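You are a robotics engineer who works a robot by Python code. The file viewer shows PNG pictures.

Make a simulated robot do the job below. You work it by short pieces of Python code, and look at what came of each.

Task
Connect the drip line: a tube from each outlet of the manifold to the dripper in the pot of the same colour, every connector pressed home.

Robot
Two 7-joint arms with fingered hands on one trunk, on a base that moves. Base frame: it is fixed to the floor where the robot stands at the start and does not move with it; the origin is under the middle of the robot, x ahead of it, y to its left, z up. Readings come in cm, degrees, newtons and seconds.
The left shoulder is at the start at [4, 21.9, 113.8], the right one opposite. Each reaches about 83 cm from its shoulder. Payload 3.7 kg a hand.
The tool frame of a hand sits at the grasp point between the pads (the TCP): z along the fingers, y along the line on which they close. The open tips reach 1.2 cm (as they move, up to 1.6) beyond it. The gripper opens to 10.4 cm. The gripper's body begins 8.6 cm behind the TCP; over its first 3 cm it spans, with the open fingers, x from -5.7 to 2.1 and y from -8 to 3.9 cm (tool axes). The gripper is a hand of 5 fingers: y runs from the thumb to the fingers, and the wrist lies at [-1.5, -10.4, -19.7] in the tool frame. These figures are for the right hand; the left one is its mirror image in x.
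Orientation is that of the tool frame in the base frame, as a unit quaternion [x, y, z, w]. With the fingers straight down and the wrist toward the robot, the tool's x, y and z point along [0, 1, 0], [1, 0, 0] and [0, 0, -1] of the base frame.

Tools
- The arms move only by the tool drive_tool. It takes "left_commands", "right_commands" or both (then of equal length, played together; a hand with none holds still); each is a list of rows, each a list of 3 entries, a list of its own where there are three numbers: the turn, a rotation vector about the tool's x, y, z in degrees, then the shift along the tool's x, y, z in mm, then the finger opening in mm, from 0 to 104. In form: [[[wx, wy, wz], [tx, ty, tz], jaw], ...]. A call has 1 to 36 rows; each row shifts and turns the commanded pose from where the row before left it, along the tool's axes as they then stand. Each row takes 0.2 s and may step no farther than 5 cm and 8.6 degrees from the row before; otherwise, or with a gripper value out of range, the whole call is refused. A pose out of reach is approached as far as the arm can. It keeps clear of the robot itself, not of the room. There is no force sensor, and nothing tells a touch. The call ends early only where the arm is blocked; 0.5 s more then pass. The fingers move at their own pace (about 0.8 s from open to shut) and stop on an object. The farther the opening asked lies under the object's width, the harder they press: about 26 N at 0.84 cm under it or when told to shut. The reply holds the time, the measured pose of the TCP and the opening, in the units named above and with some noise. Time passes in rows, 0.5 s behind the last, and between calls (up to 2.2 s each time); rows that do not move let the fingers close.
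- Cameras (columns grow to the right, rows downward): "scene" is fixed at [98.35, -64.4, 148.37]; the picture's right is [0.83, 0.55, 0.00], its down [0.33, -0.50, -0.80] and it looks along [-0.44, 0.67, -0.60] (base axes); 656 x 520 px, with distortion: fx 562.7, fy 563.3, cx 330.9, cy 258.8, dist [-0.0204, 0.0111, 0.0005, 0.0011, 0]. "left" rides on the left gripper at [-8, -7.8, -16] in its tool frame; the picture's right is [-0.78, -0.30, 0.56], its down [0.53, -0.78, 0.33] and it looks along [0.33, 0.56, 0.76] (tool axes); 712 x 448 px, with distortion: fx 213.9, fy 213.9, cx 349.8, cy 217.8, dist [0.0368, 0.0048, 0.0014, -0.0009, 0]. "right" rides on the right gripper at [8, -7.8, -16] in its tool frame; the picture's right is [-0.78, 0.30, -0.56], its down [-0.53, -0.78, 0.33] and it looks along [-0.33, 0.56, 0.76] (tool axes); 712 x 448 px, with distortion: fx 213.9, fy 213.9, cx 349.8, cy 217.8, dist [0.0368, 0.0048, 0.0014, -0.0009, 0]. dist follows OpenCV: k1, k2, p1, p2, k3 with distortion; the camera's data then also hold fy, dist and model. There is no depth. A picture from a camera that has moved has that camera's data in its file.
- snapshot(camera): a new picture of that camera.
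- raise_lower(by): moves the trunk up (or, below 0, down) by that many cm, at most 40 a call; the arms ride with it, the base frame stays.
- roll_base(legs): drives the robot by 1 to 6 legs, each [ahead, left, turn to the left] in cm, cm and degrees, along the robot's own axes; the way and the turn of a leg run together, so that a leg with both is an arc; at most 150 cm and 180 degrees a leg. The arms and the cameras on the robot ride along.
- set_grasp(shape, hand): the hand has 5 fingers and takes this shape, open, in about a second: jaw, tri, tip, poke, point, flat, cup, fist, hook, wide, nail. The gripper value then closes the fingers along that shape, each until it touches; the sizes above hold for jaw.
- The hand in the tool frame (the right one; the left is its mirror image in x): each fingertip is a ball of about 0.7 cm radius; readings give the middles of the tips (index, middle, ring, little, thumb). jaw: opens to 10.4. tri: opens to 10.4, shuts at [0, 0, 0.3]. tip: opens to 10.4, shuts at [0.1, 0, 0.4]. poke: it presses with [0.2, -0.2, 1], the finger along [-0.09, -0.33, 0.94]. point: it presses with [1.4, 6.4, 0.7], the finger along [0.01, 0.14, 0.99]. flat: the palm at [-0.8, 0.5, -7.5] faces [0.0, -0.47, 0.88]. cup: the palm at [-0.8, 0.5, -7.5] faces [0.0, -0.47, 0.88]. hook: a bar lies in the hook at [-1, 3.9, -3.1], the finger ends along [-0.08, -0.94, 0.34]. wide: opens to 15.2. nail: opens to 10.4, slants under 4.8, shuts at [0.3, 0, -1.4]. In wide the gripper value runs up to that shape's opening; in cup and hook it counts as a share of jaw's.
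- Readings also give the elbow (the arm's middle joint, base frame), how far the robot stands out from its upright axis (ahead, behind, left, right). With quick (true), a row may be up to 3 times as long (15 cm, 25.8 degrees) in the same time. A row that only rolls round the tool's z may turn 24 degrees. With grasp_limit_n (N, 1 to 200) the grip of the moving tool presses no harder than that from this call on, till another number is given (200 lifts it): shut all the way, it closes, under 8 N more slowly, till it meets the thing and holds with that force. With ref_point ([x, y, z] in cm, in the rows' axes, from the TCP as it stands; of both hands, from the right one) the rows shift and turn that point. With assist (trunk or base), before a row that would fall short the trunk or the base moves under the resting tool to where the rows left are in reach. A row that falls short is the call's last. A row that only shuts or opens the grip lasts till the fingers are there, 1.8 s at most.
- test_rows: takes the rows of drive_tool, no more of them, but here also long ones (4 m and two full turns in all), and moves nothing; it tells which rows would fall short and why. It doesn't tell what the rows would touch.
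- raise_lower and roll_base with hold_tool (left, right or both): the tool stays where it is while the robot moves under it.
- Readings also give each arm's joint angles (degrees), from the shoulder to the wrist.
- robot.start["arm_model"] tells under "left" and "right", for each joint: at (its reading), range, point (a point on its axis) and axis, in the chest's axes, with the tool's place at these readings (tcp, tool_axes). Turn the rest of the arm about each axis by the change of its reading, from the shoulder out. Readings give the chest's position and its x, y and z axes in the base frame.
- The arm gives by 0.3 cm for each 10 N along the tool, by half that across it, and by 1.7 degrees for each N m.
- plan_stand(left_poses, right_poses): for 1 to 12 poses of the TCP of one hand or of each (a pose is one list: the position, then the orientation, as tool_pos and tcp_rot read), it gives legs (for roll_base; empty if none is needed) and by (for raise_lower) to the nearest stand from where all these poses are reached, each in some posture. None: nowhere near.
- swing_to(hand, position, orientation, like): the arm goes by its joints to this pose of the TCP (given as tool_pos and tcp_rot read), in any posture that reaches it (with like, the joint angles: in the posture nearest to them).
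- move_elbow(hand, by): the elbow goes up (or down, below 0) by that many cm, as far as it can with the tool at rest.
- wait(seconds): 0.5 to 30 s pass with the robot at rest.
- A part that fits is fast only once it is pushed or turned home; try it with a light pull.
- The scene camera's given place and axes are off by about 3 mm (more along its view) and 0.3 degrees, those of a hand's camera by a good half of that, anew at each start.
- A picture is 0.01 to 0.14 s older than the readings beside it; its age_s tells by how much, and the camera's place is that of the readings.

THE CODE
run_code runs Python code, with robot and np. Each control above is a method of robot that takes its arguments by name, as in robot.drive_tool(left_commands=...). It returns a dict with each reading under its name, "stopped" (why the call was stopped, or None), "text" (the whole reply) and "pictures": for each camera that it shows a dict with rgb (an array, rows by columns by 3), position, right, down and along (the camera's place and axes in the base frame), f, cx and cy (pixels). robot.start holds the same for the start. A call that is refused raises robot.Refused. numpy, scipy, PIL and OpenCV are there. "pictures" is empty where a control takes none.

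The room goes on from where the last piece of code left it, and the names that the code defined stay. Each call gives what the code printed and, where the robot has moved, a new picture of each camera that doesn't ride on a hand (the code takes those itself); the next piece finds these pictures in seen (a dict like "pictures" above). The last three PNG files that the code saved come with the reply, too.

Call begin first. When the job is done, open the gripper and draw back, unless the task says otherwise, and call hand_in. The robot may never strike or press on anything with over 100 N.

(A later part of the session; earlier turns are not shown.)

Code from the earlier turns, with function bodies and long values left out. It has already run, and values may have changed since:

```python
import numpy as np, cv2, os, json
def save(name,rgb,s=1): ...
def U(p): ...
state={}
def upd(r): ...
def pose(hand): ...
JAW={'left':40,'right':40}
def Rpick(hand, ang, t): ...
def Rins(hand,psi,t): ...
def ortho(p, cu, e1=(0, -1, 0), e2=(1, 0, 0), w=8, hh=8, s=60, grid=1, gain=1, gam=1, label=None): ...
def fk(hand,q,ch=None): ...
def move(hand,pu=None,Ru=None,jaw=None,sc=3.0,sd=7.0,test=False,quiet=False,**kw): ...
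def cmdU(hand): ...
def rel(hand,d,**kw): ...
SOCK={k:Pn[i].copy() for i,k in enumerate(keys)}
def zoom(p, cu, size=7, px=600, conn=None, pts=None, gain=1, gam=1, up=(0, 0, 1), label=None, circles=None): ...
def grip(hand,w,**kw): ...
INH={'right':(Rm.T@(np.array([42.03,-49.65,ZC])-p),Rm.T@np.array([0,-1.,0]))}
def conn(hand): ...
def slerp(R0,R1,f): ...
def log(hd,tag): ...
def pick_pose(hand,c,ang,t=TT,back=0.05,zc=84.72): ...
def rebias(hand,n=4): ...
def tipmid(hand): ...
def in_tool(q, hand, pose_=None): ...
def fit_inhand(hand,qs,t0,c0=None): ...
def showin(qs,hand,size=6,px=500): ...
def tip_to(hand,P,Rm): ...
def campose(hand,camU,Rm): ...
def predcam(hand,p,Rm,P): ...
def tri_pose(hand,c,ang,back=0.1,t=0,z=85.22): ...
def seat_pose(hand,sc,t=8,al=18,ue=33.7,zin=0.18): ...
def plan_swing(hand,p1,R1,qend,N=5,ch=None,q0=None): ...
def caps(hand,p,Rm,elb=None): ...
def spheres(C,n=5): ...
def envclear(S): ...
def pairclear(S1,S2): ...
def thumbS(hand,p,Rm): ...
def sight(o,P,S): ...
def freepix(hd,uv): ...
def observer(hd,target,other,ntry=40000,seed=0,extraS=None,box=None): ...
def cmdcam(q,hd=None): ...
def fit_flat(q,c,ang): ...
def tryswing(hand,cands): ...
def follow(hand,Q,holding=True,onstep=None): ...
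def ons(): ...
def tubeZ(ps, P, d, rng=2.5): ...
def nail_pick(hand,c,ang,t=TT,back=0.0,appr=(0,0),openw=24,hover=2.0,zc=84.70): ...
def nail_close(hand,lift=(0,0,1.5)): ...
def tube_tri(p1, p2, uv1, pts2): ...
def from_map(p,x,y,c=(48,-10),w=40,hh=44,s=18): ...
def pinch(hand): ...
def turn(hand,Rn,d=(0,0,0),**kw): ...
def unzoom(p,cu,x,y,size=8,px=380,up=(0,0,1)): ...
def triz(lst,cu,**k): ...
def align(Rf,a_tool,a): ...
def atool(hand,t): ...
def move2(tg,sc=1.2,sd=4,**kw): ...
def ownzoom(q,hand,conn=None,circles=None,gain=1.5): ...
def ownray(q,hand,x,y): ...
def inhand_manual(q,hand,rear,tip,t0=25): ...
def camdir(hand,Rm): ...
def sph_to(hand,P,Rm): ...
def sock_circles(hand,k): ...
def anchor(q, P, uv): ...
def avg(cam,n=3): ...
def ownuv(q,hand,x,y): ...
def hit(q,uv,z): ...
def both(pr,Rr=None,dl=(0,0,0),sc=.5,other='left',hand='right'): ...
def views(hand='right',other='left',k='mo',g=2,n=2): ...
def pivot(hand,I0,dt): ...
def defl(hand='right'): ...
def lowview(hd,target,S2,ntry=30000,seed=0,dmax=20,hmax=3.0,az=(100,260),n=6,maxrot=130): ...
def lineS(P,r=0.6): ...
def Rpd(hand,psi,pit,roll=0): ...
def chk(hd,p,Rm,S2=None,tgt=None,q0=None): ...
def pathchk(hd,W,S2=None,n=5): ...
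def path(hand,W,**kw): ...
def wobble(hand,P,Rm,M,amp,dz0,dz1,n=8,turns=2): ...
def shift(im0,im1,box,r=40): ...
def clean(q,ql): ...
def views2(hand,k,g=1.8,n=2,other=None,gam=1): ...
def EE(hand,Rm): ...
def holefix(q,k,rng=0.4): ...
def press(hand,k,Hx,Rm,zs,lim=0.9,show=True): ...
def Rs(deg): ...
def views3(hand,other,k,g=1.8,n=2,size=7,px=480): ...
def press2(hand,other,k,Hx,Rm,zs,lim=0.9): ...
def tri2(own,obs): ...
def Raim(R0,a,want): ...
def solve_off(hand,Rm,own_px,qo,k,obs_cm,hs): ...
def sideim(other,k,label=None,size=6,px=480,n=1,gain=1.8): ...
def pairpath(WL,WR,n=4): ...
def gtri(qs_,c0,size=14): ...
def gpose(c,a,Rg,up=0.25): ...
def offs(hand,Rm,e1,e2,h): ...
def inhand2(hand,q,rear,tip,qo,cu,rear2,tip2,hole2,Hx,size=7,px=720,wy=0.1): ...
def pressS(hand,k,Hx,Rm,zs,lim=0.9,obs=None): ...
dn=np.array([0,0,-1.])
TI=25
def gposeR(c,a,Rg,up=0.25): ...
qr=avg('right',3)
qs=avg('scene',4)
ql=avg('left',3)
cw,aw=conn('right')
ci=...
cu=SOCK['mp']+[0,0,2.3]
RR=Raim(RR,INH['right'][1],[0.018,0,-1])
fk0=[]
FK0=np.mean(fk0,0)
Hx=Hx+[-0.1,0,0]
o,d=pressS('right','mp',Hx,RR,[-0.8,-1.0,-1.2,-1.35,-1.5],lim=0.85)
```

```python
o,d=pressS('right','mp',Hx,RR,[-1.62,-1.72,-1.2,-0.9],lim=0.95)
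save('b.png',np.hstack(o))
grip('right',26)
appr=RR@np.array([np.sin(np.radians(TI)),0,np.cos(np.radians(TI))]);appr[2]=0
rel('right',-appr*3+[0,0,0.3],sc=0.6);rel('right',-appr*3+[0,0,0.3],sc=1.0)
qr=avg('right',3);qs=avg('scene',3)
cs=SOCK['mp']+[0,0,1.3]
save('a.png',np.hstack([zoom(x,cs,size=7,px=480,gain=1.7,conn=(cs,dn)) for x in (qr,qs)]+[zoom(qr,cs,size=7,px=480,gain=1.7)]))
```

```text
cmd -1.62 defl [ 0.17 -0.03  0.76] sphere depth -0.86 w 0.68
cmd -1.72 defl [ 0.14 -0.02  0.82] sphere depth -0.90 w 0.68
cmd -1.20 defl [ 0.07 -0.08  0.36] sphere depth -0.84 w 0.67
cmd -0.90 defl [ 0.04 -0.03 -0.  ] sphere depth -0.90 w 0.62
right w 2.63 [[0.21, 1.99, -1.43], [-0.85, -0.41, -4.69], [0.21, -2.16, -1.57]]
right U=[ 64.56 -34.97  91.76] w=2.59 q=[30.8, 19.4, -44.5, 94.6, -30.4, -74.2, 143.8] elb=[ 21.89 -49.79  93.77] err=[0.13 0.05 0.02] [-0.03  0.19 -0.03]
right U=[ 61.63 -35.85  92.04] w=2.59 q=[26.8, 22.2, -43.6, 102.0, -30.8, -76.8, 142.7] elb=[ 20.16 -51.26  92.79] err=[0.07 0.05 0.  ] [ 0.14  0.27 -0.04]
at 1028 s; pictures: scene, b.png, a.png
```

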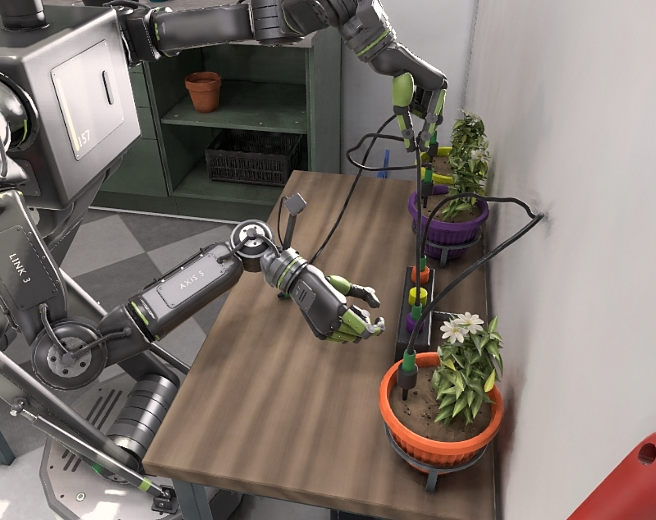

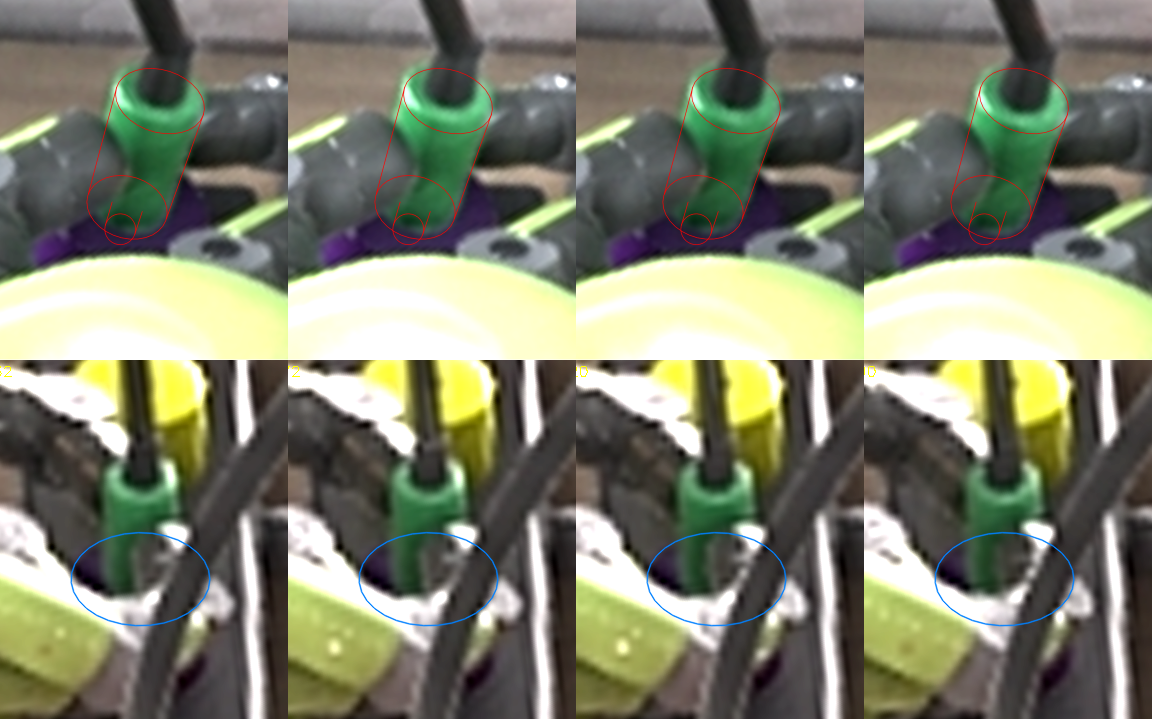

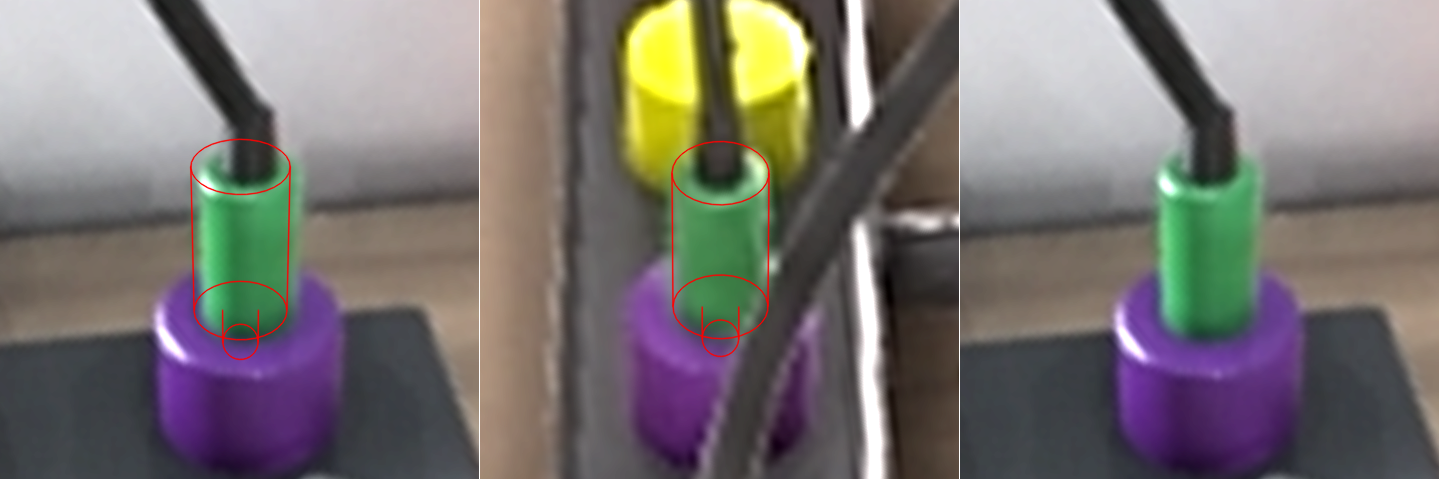

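```python
pl,Rl=cmdU('left');SL=spheres(caps('left',pl,Rl,U(np.array(state['left_elbow']))))
W=[(np.array([55,-38,96.]),Rins('right',20,35)),(np.array([51,-36,98.]),Rpick('right',-60,-10)),(np.array([48,-30,96.]),Rpick('right',-20,15)),(np.array([45,-26,92.]),Rpick('right',20,28)),(np.array([44.5,-24.5,90.]),Rpick('right',47,28)),(np.array([44.8,-24,84.]),Rpick('right',47,28))]
pathchk('right',W,SL)
```

```text
[ 55. -38.  96.] q [ 13.   8. -19. 122. -28. -82. 104.] er 0.00 env 1.8 pair 14.9
[ 51. -36.  98.] q [ 53.  49. -43. 107.  69. -74.  19.] er 0.00 env 8.4 pair 14.6
[ 48. -30.  96.] q [ 65.  49. -66. 116.  69. -63. -11.] er 0.00 env 9.4 pair 13.0
[ 45. -26.  92.] q [ 57.  48. -66. 113.  85. -54. -63.] er 0.00 env 5.4 pair 14.3
[ 44.5 -24.5  90. ] q [ 56.  39. -63.  99. 102. -70. -99.] er 0.00 env 3.4 pair 15.2
[ 44.8 -24.   84. ] q [  50.   36.  -64.   93.   98.  -68. -105.] er 0.00 env -2.6 pair 15.5
32 every row is in reach
at 1028 s; pictures: scene
```

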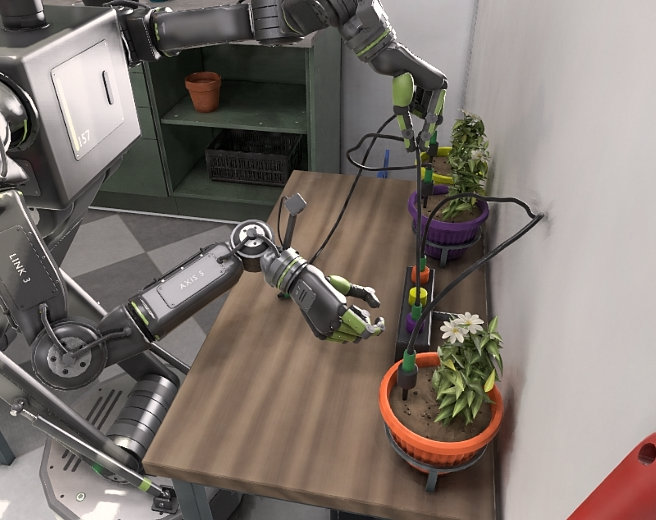

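```python
for p,Rm in W[:4]: move('right',p,Rm,sc=2,sd=6,jaw=24)
qr=avg('right',2);qs=avg('scene',2)
save('a.png',qr['rgb'],2)
save('b.png',np.hstack([ortho(x,[44.3,-24.6,84.7],w=10,hh=10,s=60,gain=1.3) for x in (qr,qs)]))
```

```text
right U=[ 55.02 -37.96  96.01] w=2.48 q=[26.3, 29.7, -39.9, 122.0, -16.0, -93.4, 127.9] elb=[ 19.22 -55.32  94.29] err=[0.02 0.04 0.01] [-0.01  0.46 -0.01]
right U=[ 50.9  -36.07  98.07] w=2.48 q=[59.3, 52.7, -52.4, 108.2, 72.9, -68.8, 21.3] elb=[ 23.69 -64.95 109.11] err=[-0.1  -0.07  0.07] [0.05 0.16 0.14]
right U=[ 47.98 -29.94  95.81] w=2.48 q=[60.4, 47.0, -59.8, 116.3, 67.3, -66.4, -12.1] elb=[ 25.88 -62.98 108.32] err=[-0.02  0.06 -0.19] [ 0.02  0.17 -0.  ]
right U=[ 45.02 -25.99  91.97] w=2.48 q=[55.1, 47.2, -63.4, 113.8, 84.2, -55.8, -63.4] elb=[ 24.87 -62.44 106.58] err=[ 0.02  0.01 -0.03] [ 0.14 -0.02  0.11]
at 1037 s; pictures: scene, a.png, b.png
```

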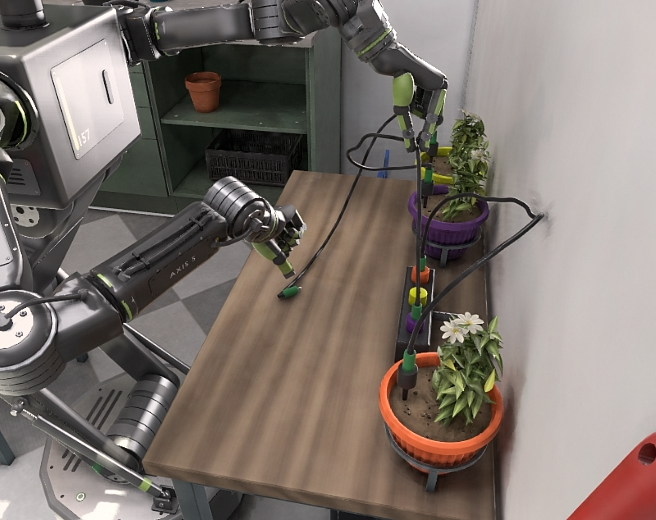

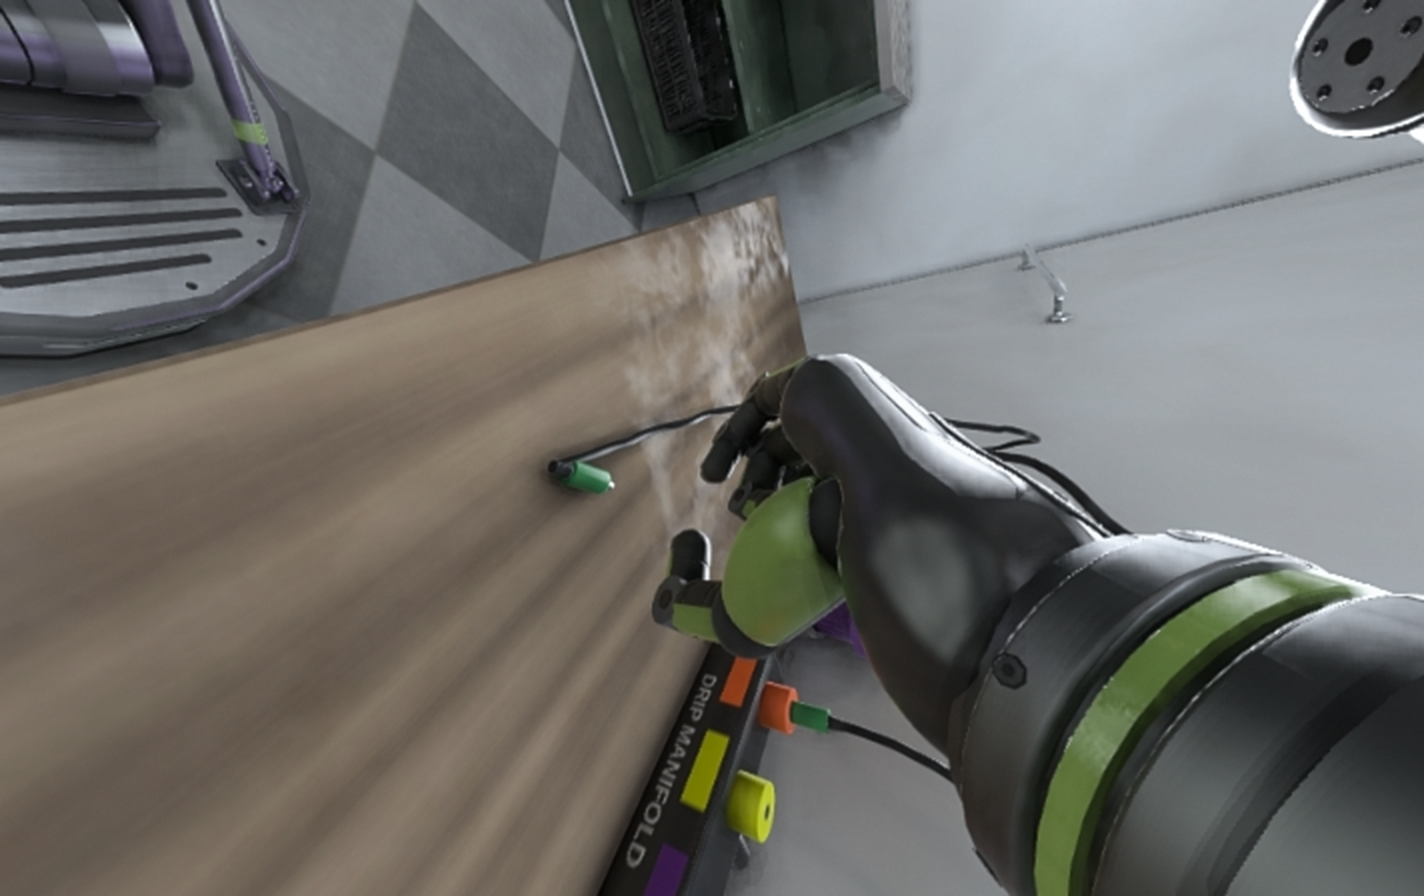

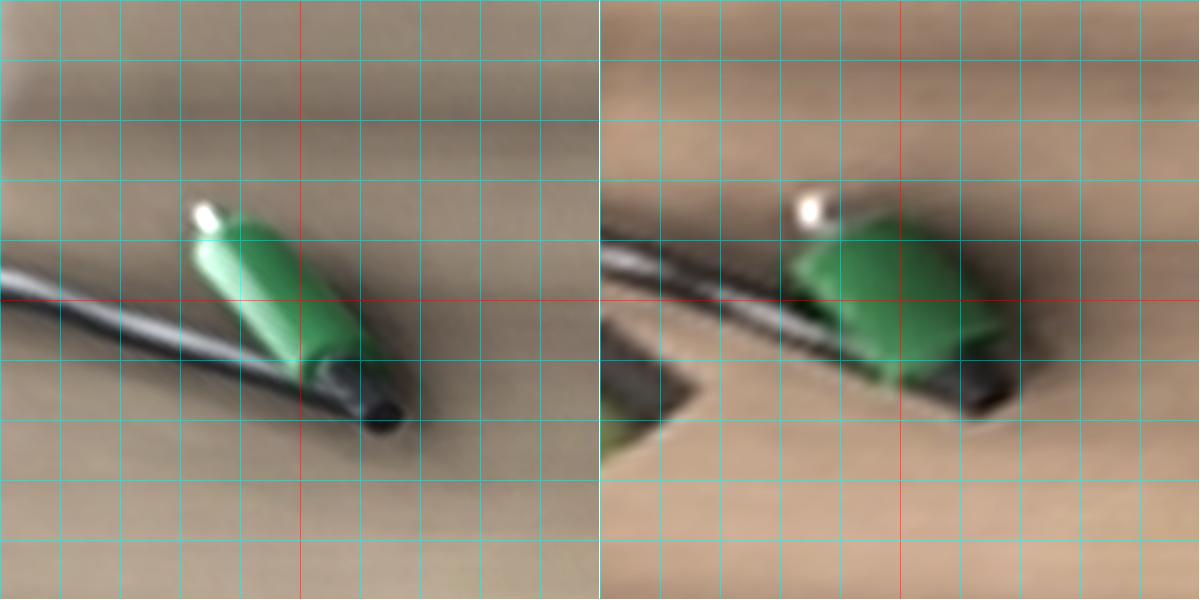

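```python
Rk=Rpick('right',-30,5)
move('right',[46,-24,93],Rk,sc=2,sd=6)
upd(robot.set_grasp(shape='poke',hand='right'));JAW['right']=0
grip('right',0)
print(state['right_fingertips'])
tipK=np.array(state['right_fingertips'][0])
sw=np.array([42.4,-25.9,0])
def fpos(angd,r,z): return sw+[r*np.cos(np.radians(angd)),r*np.sin(np.radians(angd)),z]
move('right',fpos(57,5.0,87.5)-Rk@tipK,Rk,sc=1.2);rebias('right',3);move('right',fpos(57,5.0,86.5)-Rk@tipK,Rk,sc=1)
qr=avg('right',2);qs=avg('scene',2)
save('b.png',np.hstack([zoom(x,[44.3,-23.6,84.7],size=12,px=600,gain=1.3,pts=[fpos(57,5,86.5),fpos(57,5,84.95)]) for x in (qr,qs)]))
```

```text
right U=[ 46.04 -24.01  92.91] w=2.48 q=[58.5, 37.7, -63.1, 114.4, 60.2, -69.4, 7.3] elb=[ 28.31 -58.66 105.71] err=[ 0.04 -0.01 -0.09] [-0.11  0.38 -0.01]
right w 0.01 [[0.18, 0.22, 0.3], [-0.87, -0.4, -4.74], [0.6, -0.35, -4.13]]
[[0.18, 0.22, 0.3], [-0.87, -0.4, -4.74], [-2.48, -0.68, -5.56], [-3.81, -0.91, -6.2], [0.6, -0.35, -4.13]]
right U=[ 45.39 -21.94  87.56] w=0.01 q=[53.0, 34.5, -66.7, 112.0, 52.0, -65.2, 8.4] elb=[ 27.41 -56.86 102.85] err=[ 0.24  0.04 -0.25] [-0.27  0.33  0.09]
right U=[ 45.18 -21.87  86.74] w=0.01 q=[52.0, 34.7, -67.1, 111.8, 50.7, -64.0, 8.3] elb=[ 27.22 -57.15 102.69] err=[ 0.03  0.1  -0.07] [-0.01 -0.18  0.12]
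at 1044 s; pictures: scene, b.png
```

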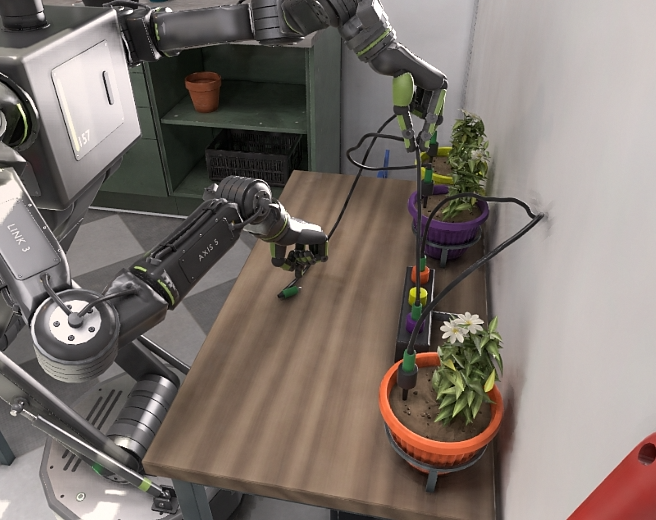

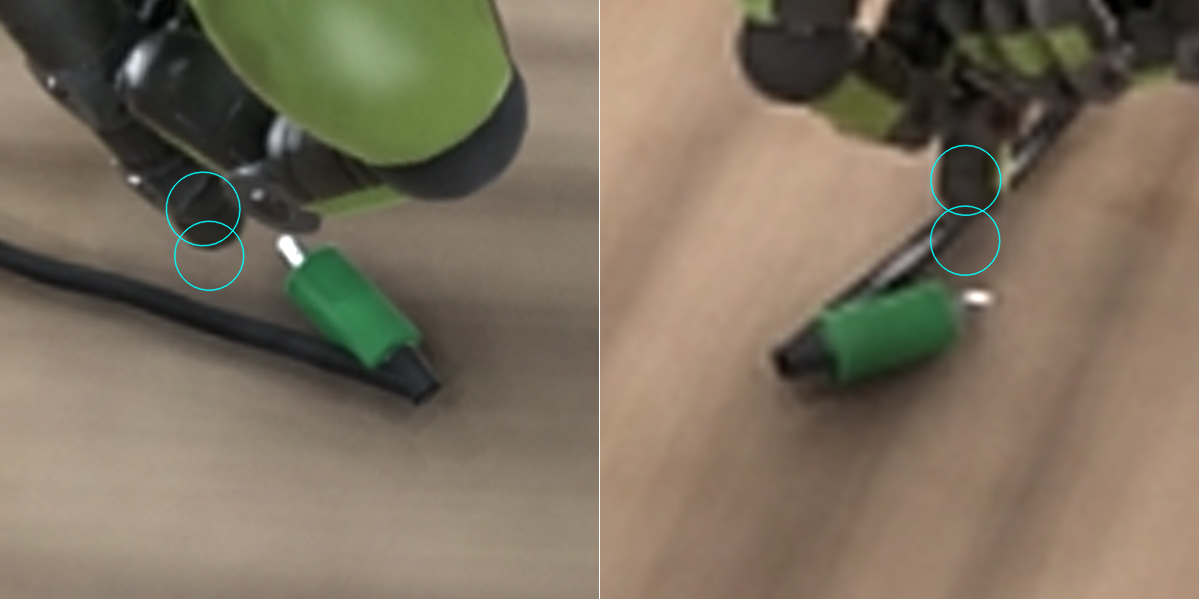

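```python
move('right',fpos(57,4.8,85.0)-Rk@tipK,Rk,sc=0.5,quiet=True)
arc=[(55,4.4),(51,4.0),(46,3.7),(40,3.5),(33,3.3),(25,3.2),(17,3.1),(9,3.1),(0,3.1)]
path('right',[(fpos(a_,r_,85.0)-Rk@tipK,Rk) for a_,r_ in arc])
qr=avg('right',2);qs=avg('scene',2)
save('b.png',np.hstack([ortho(x,[43.5,-26,84.7],w=12,hh=12,s=50,gain=1.3) for x in (qr,qs)]))
```

```text
at 1048 s; pictures: scene, b.png
```

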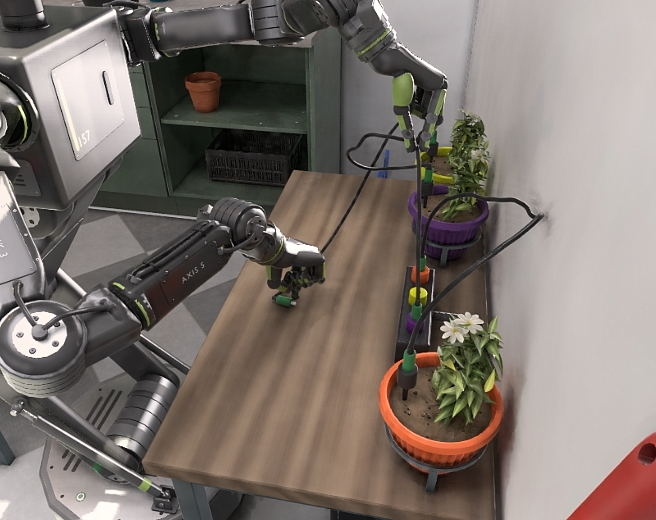

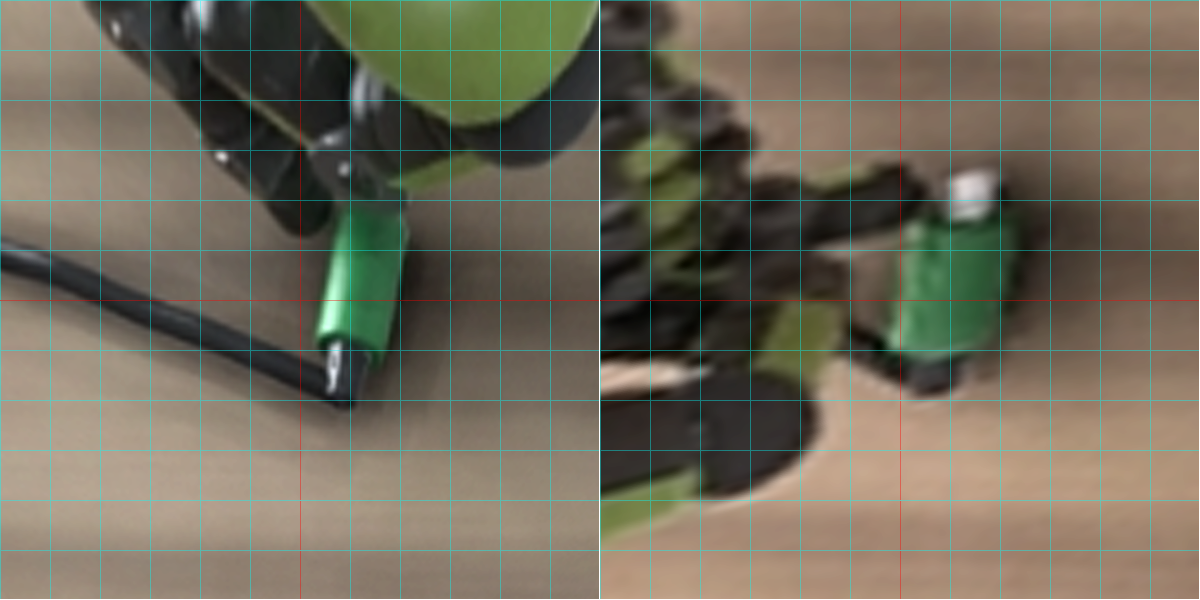

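```python
sw=np.array([41.5,-26.7,0])
arc=[(8,3.7),(2,3.5),(-5,3.3),(-12,3.2),(-20,3.1),(-28,3.1),(-35,3.1)]
path('right',[(fpos(a_,r_,85.0)-Rk@tipK,Rk) for a_,r_ in arc])
rel('right',[0.4,0.5,0.3],sc=.5,quiet=True);rel('right',[1,0,8],sc=2)
upd(robot.set_grasp(shape='nail',hand='right'));grip('right',24)
qr=avg('right',2);qs=avg('scene',2)
save('b.png',np.hstack([ortho(x,[43,-28,84.73],w=12,hh=12,s=50,gain=1.3) for x in (qr,qs)]))
```

```text
right U=[ 45.37 -28.14  93.81] w=0.01 q=[58.2, 45.7, -61.5, 118.2, 64.7, -67.3, 4.2] elb=[ 25.91 -62.22 107.22] err=[-0.09  0.1   0.2 ] [-0.01 -0.18  0.12]
right w 2.4 [[0.34, 1.91, -1.44], [-0.87, -0.4, -4.74], [0.18, -2.0, -1.49]]
at 1055 s; pictures: scene, b.png
```

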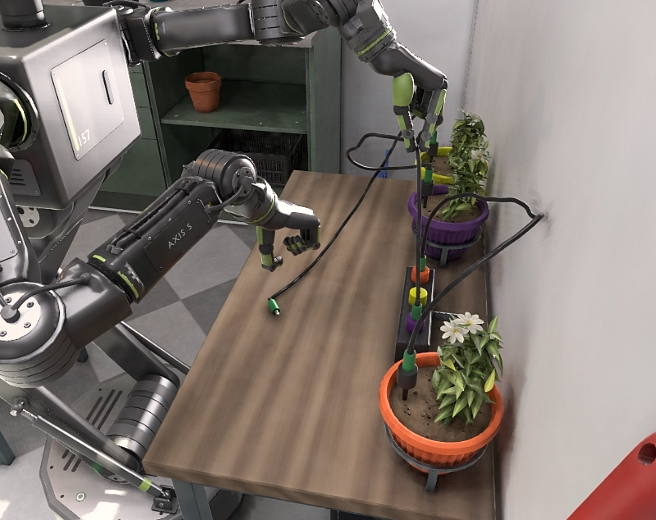

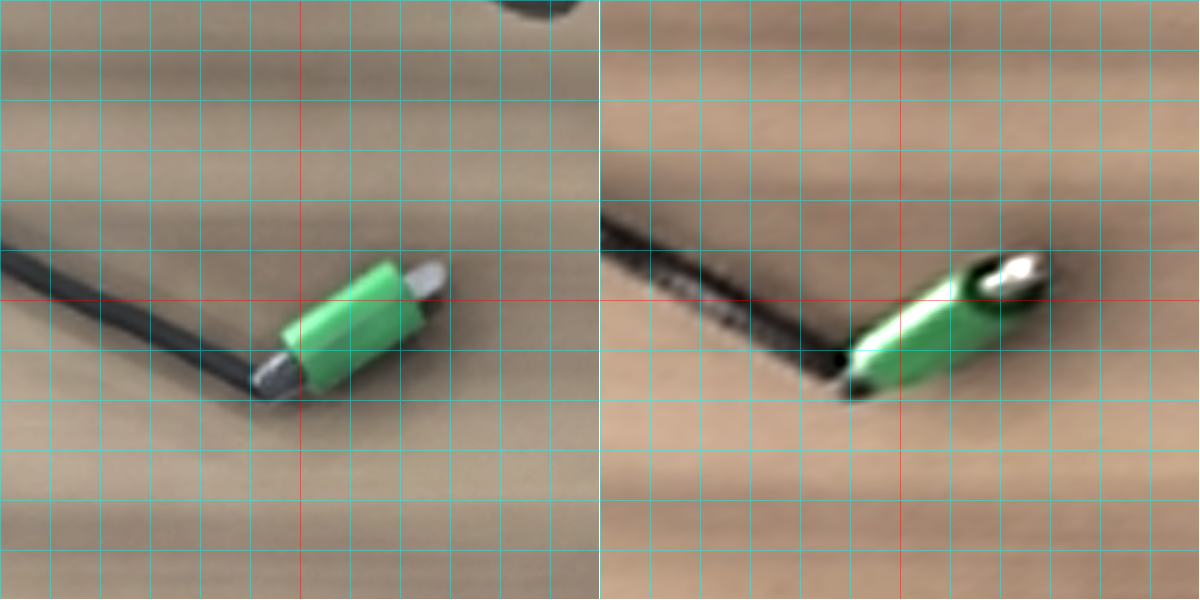

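```python
c=np.array([42.48,-29.1,84.73]);an=-56.5
p,Rm=pick_pose('right',c,an,28,0.2,84.70)
pathchk('right',[(p+[0,0,7],Rm),(p,Rm)],SL)
move('right',p+[0,0,7],Rm,sc=2,sd=6,quiet=True,grasp_limit_n=200);move('right',p+[0,0,3.5],Rm,sc=1.5,quiet=True);move('right',p+[0,0,1.8],Rm,sc=1,quiet=True)
rebias('right',3)
move('right',p+[0,0,1.0],Rm,sc=.5)
q=avg('right',2);a=np.array([np.cos(np.radians(an)),np.sin(np.radians(an)),0])
pc,Rc=cmdU('right');I=(Rc.T@(c-pc),Rc.T@a)
save('a.png',np.hstack([ownzoom(q,'right',conn=I),ownzoom(q,'right')]))
```

```text
[ 42.92 -29.68  90.55] q [ 67.  37. -90. 131.  22. -93.  49.] er 0.00 env 3.9 pair 16.4
[ 42.92 -29.68  83.55] q [ 54.  37. -89. 124.   9. -87.  46.] er 0.00 env -3.1 pair 21.4
7 every row is in reach
right U=[ 42.83 -29.68  84.45] w=2.42 q=[47.5, 36.1, -80.5, 125.9, 7.6, -89.7, 40.1] elb=[ 25.4  -57.58 100.99] err=[-0.1 -0.  -0.1] [-0.02 -0.21 -0.15]
at 1059 s; pictures: scene, a.png
```

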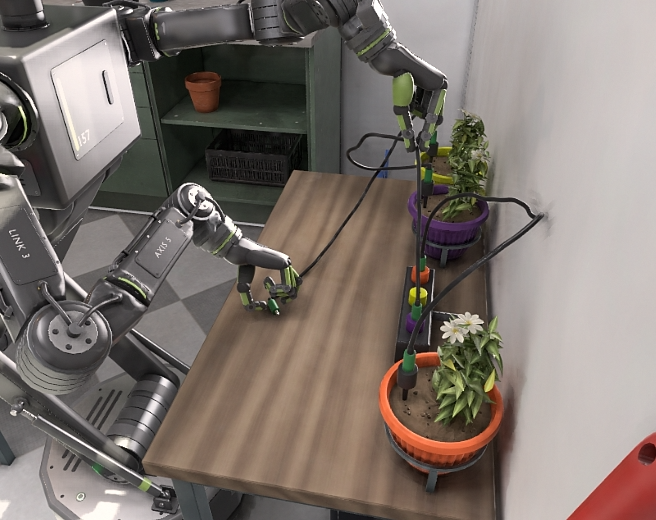

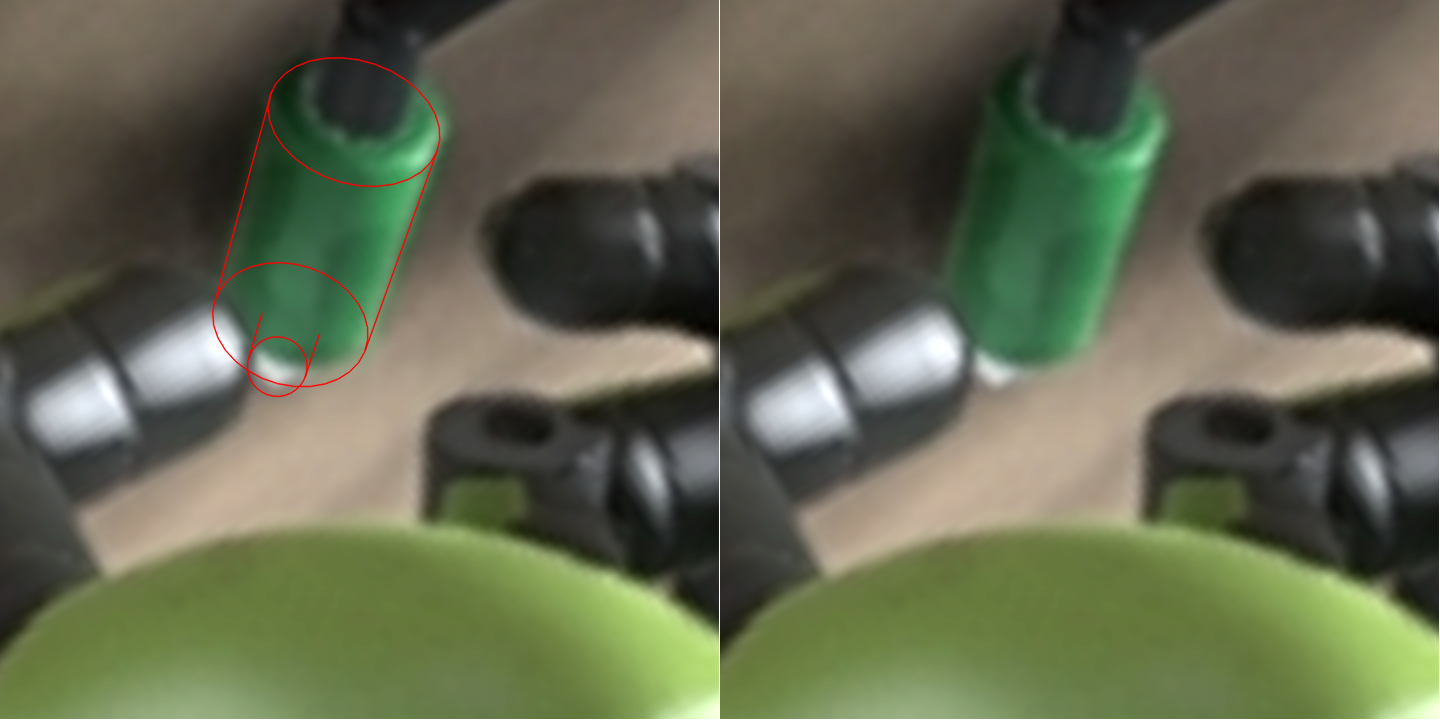

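```python
c=c+Rm[:,1]*0.04
p,Rm=pick_pose('right',c,an,28,0.15,84.72)
move('right',p+[0,0,0.4],Rm,sc=.4,quiet=True);move('right',p,Rm,sc=.3)
pc,Rc=cmdU('right');I=(Rc.T@(c-pc)+[0.1,-0.15,0],Rc.T@a)
ims=[]
nail_close('right',lift=(0.3,0.3,1.5))
q=avg('right',2)
INH['right']=I
save('a.png',ownzoom(q,'right',conn=I))
```

```text
right U=[ 42.98 -29.55  83.59] w=2.46 q=[46.6, 36.0, -81.0, 124.7, 6.2, -88.5, 40.4] elb=[ 25.11 -57.74 100.48] err=[-0.    0.15  0.02] [ 0.1  -0.46 -0.2 ]
open 1060.4 2.46 (array([351.24, 253.56]), 401) [[0.34, 1.91, -1.44], [-0.87, -0.4, -4.74], [0.18, -2.0, -1.49]]
right w 1.53 [[0.24, 1.42, -1.43], [-0.87, -0.4, -4.74], [0.15, -1.42, -1.48]]
shut 1061.8 1.19 (array([350.94, 250.27]), 341) [[0.48, 1.23, -1.49], [-0.95, -0.39, -4.94], [0.26, -1.22, -1.6]]
right w 0.97 [[0.35, 1.13, -1.3], [-0.96, -0.35, -5.58], [0.28, -1.29, -1.66]]
lift 1063.4 0.97 (array([350.53, 250.36]), 332) [[0.35, 1.13, -1.3], [-0.96, -0.35, -5.58], [0.28, -1.29, -1.66]]
at 1063 s; pictures: scene, a.png
```

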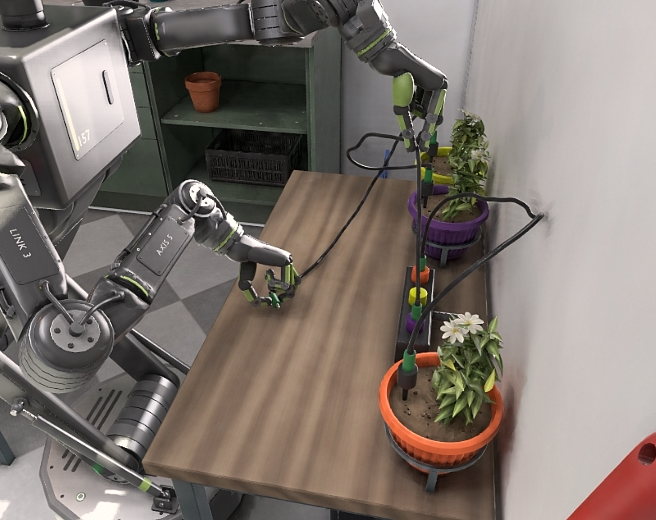

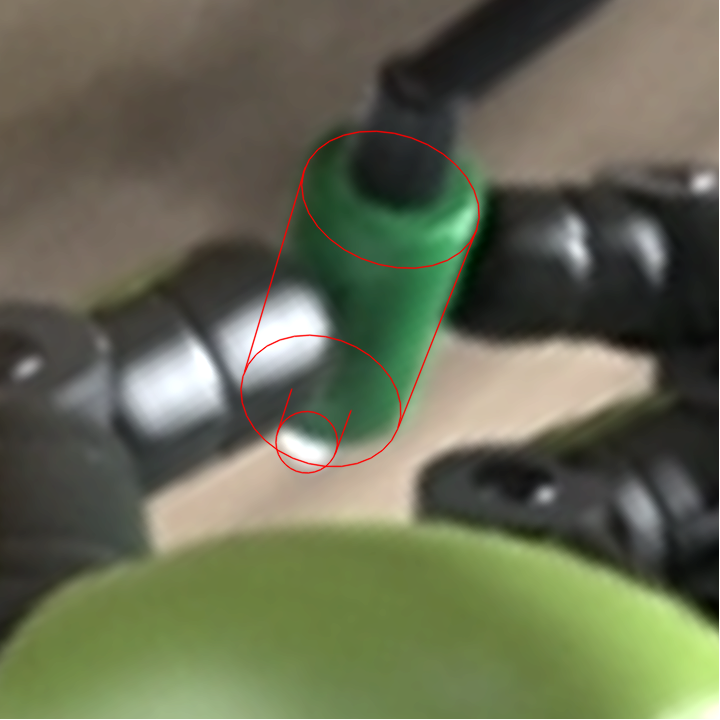

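```python
INH['right']=inhand_manual(q,'right',(398,192),(310,440))
for psi in (5,-5,-10,-15):
    Rm=Raim(Rins('right',psi,28),INH['right'][1],[0,0,-1]);p=sph_to('right',SOCK['my']+[0,0,-0.6],Rm)
    qq=chk('right',p,Rm,SL,q0=[30,15,-44,90,-30,-75,142]);print('   elbow',fk('right',qq)[2][3])
W=[(np.array([47,-28,94.]),Rpick('right',-75,15)),(np.array([52,-28,97.]),slerp(Rpick('right',-75,15),Rins('right',10,28),0.5)),(np.array([57,-28.5,96.]),Rins('right',5,28)),(np.array([62,-28,94.]),Rins('right',-8,28)),(np.array([67.4,-28.5,91.5]),Rins('right',-8,28))]
pathchk('right',W,SL)
```

```text
in hand [ 0.28 -0.16 -1.41] [-0.89 -0.01  0.46] t=27.6 res [ 0.03  0.18 -0.1  -0.18 -0.19]
tcp [ 67.46 -28.33  91.43] cam [ 56.33 -21.31 105.84] q [ 38.  -3. -41.  71. -44. -82. 146.] er 0.00 env -3.7 pair 5.6 
   elbow [ 25.89 -37.74  94.85]
tcp [ 67.43 -28.53  91.43] cam [ 57.69 -19.68 105.84] q [ 42.  -8. -41.  60. -47. -89. 153.] er 0.00 env -3.7 pair 4.8 
   elbow [ 27.45 -34.82  96.88]
tcp [ 67.41 -28.62  91.43] cam [ 58.47 -18.96 105.84] q [ 45. -11. -41.  53. -47. -92. 157.] er 0.00 env -3.7 pair 4.5 
   elbow [ 28.35 -33.34  98.31]
tcp [ 67.37 -28.72  91.43] cam [ 59.31 -18.31 105.84] q [ 49. -14. -42.  45. -46. -95. 162.] er 0.01 env -3.7 pair 4.2 
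   elbow [ 29.32 -31.78 100.13]
[ 47. -28.  94.] q [ 83.  33. -93. 120.  42. -89.  69.] er 0.00 env 0.3 pair 13.8
[ 52. -28.  97.] q [ 68.  34. -84. 123.  13. -99. 117.] er 0.00 env 8.1 pair 12.1
[ 57.  -28.5  96. ] q [ 21.  -6. -36. 101. -55. -91. 128.] er 0.00 env 6.4 pair 11.8
[ 62. -28.  94.] q [ 34. -12. -36.  76. -57. -96. 144.] er 0.00 env 1.2 pair 6.7
[ 67.4 -28.5  91.5] q [ 43. -12. -37.  57. -50. -90. 154.] er 0.00 env -3.6 pair 4.3
22 every row is in reach
at 1063 s; pictures: scene
```

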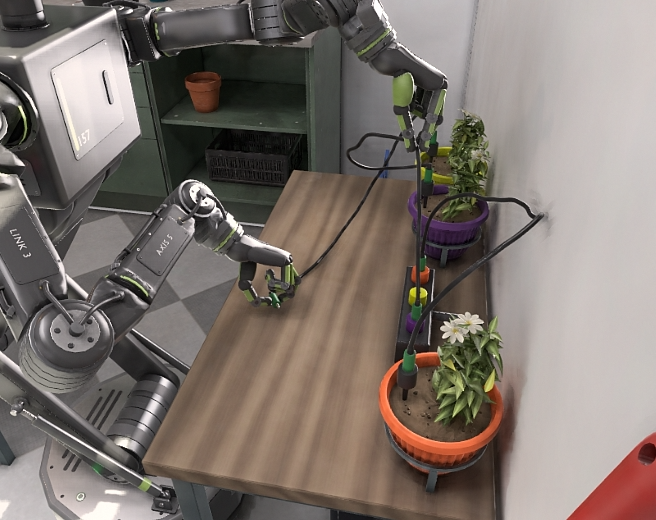

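```python
rel('right',[1,0.5,4],sc=1,quiet=True)
o=[]
for p,Rm in W[:3]:
    move('right',p,Rm,sc=1.0,sd=3.5);o.append(cv2.resize(ownzoom(avg('right',1),'right',conn=INH['right']),(480,480)))
qr=avg('right',2);ql=avg('left',2)
save('a.png',np.hstack(o));save('b.png',np.vstack([ql['rgb'],qr['rgb']]),1.5)
```

```text
right U=[ 47.03 -27.94  93.93] w=0.93 q=[55.3, 28.1, -62.8, 121.2, 25.9, -104.0, 48.1] elb=[ 29.64 -53.87 103.5 ] err=[ 0.03  0.06 -0.07] [-0.15 -0.3   0.09]
right U=[ 51.85 -27.95  97.01] w=0.9 q=[42.2, 25.7, -55.2, 123.9, -4.5, -101.5, 90.4] elb=[ 25.94 -53.06  97.75] err=[-0.15  0.05  0.01] [ 0.05 -0.02  0.49]
right U=[ 56.78 -28.62  95.86] w=0.9 q=[32.3, 6.9, -51.1, 103.0, -40.2, -104.1, 139.8] elb=[ 23.1  -43.23  92.7 ] err=[-0.22 -0.12 -0.14] [ 0.04 -0.23  0.41]
at 1077 s; pictures: scene, a.png, b.png
```

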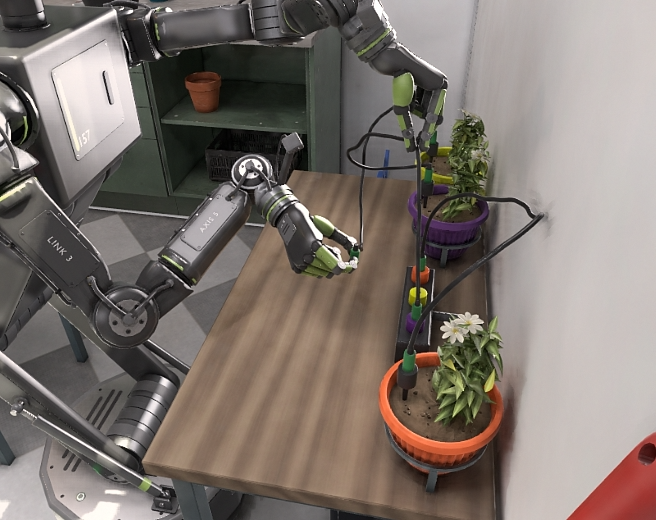

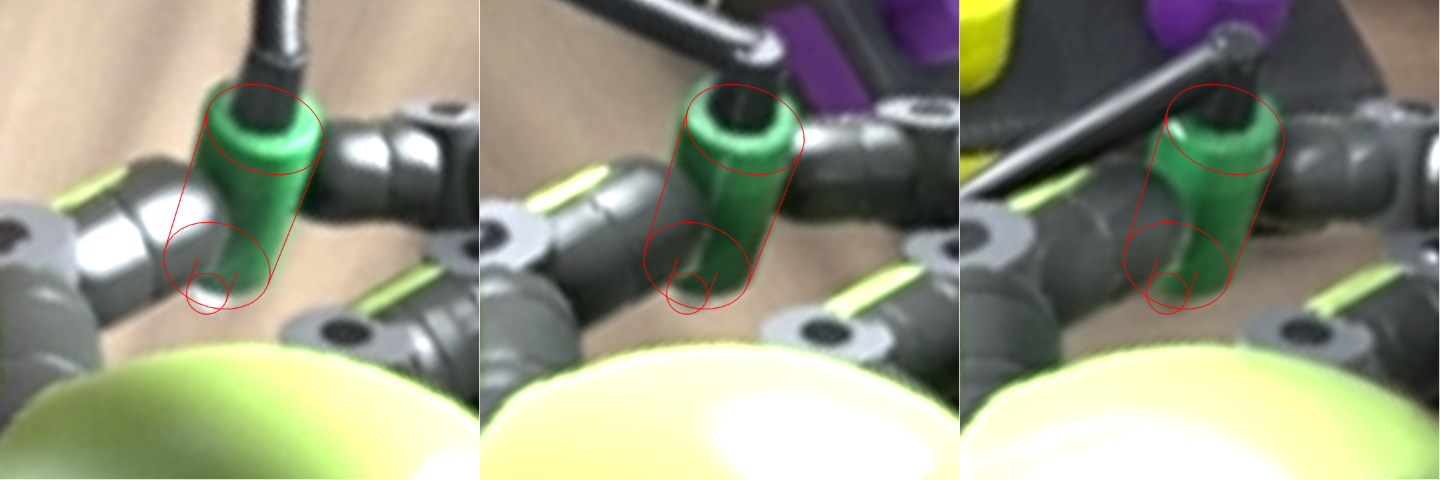

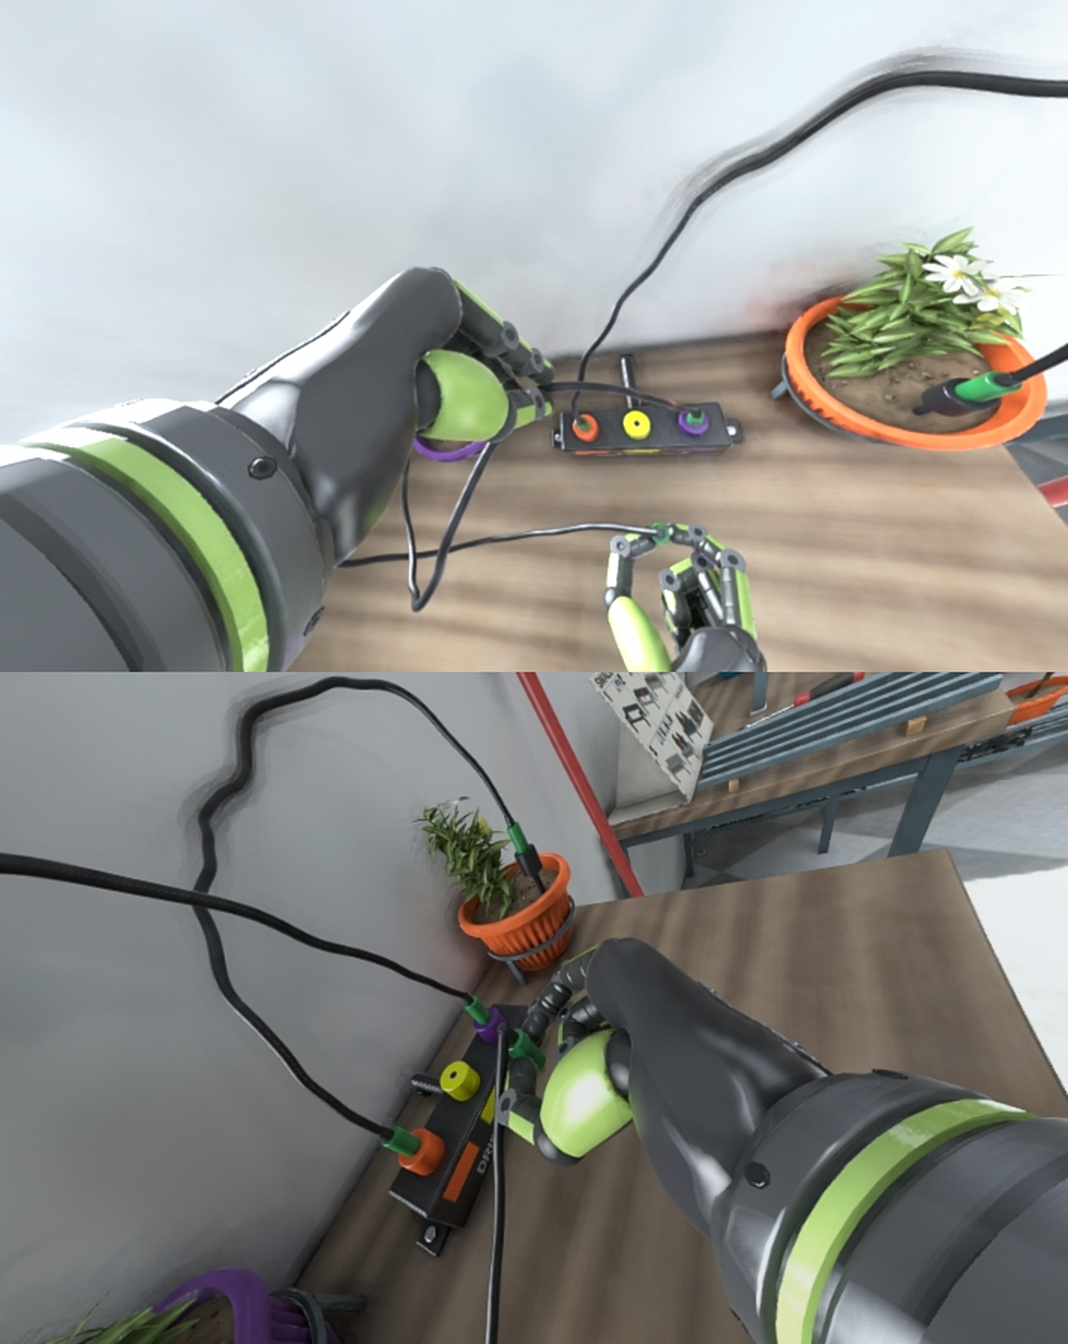

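```python
cw,aw=conn('right');print(cw,aw)
im=ortho(ql,cw+[-3,0,0.8],w=18,hh=14,s=50,grid=1,gain=1.0)
save('a.png',im)
```

```text
[ 55.88 -28.44  96.9 ] [-0.01  0.01 -1.  ]
at 1077 s; pictures: a.png
```

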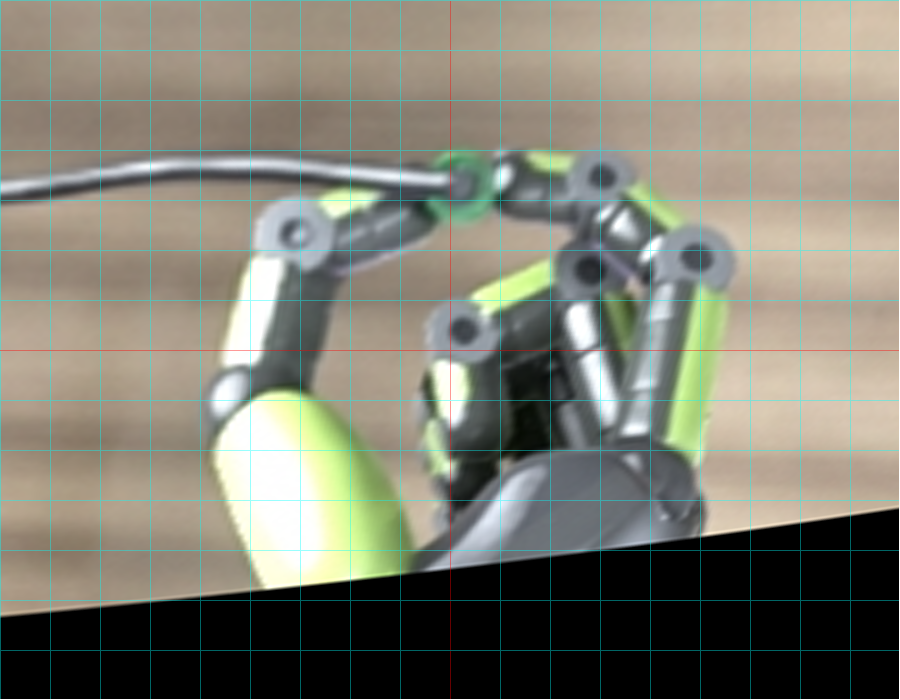

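```python
RR=Raim(Rins('right',-3,28),INH['right'][1],[0.0,0,-1])
tg=sph_to('right',SOCK['my']+[-3.8,0,1.0],RR)
move('right',tg+[-1.5,0,0.8],RR,sc=0.8,sd=2,quiet=True);move('right',tg,RR,sc=0.5)
for i in range(1): move('right',tg,RR,quiet=True)
rebias('right',3)
move('right',tg,RR)
qr=avg('right',3);qs=avg('scene',4);ql=avg('left',3);cw,aw=conn('right')
save('a.png',np.hstack([ownzoom(qr,'right',conn=INH['right'],circles=sock_circles('right','my'),gain=1.6),zoom(qs,cw,size=7,px=720,gain=1.2,conn=(cw,aw))]))
save('b.png',np.vstack([ql['rgb'],qr['rgb']]),1.5)
print(holefix(qr,'my'))
```

```text
right U=[ 63.43 -28.55  93.07] w=0.9 q=[39.0, -1.1, -48.5, 78.1, -41.8, -98.5, 149.4] elb=[ 26.14 -38.57  95.05] err=[-0.22 -0.06  0.04] [ 0.01 -0.13  0.11]
right U=[ 63.34 -28.37  93.06] w=0.9 q=[39.1, -1.4, -48.5, 77.6, -41.8, -98.3, 149.5] elb=[ 26.18 -38.41  95.22] err=[-0.3   0.12  0.03] [ 0.01 -0.13  0.11]
hole [ 0.21 -0.17  0.  ] score 72
[ 66.54 -28.44  90.99]
at 1081 s; pictures: scene, a.png, b.png
```

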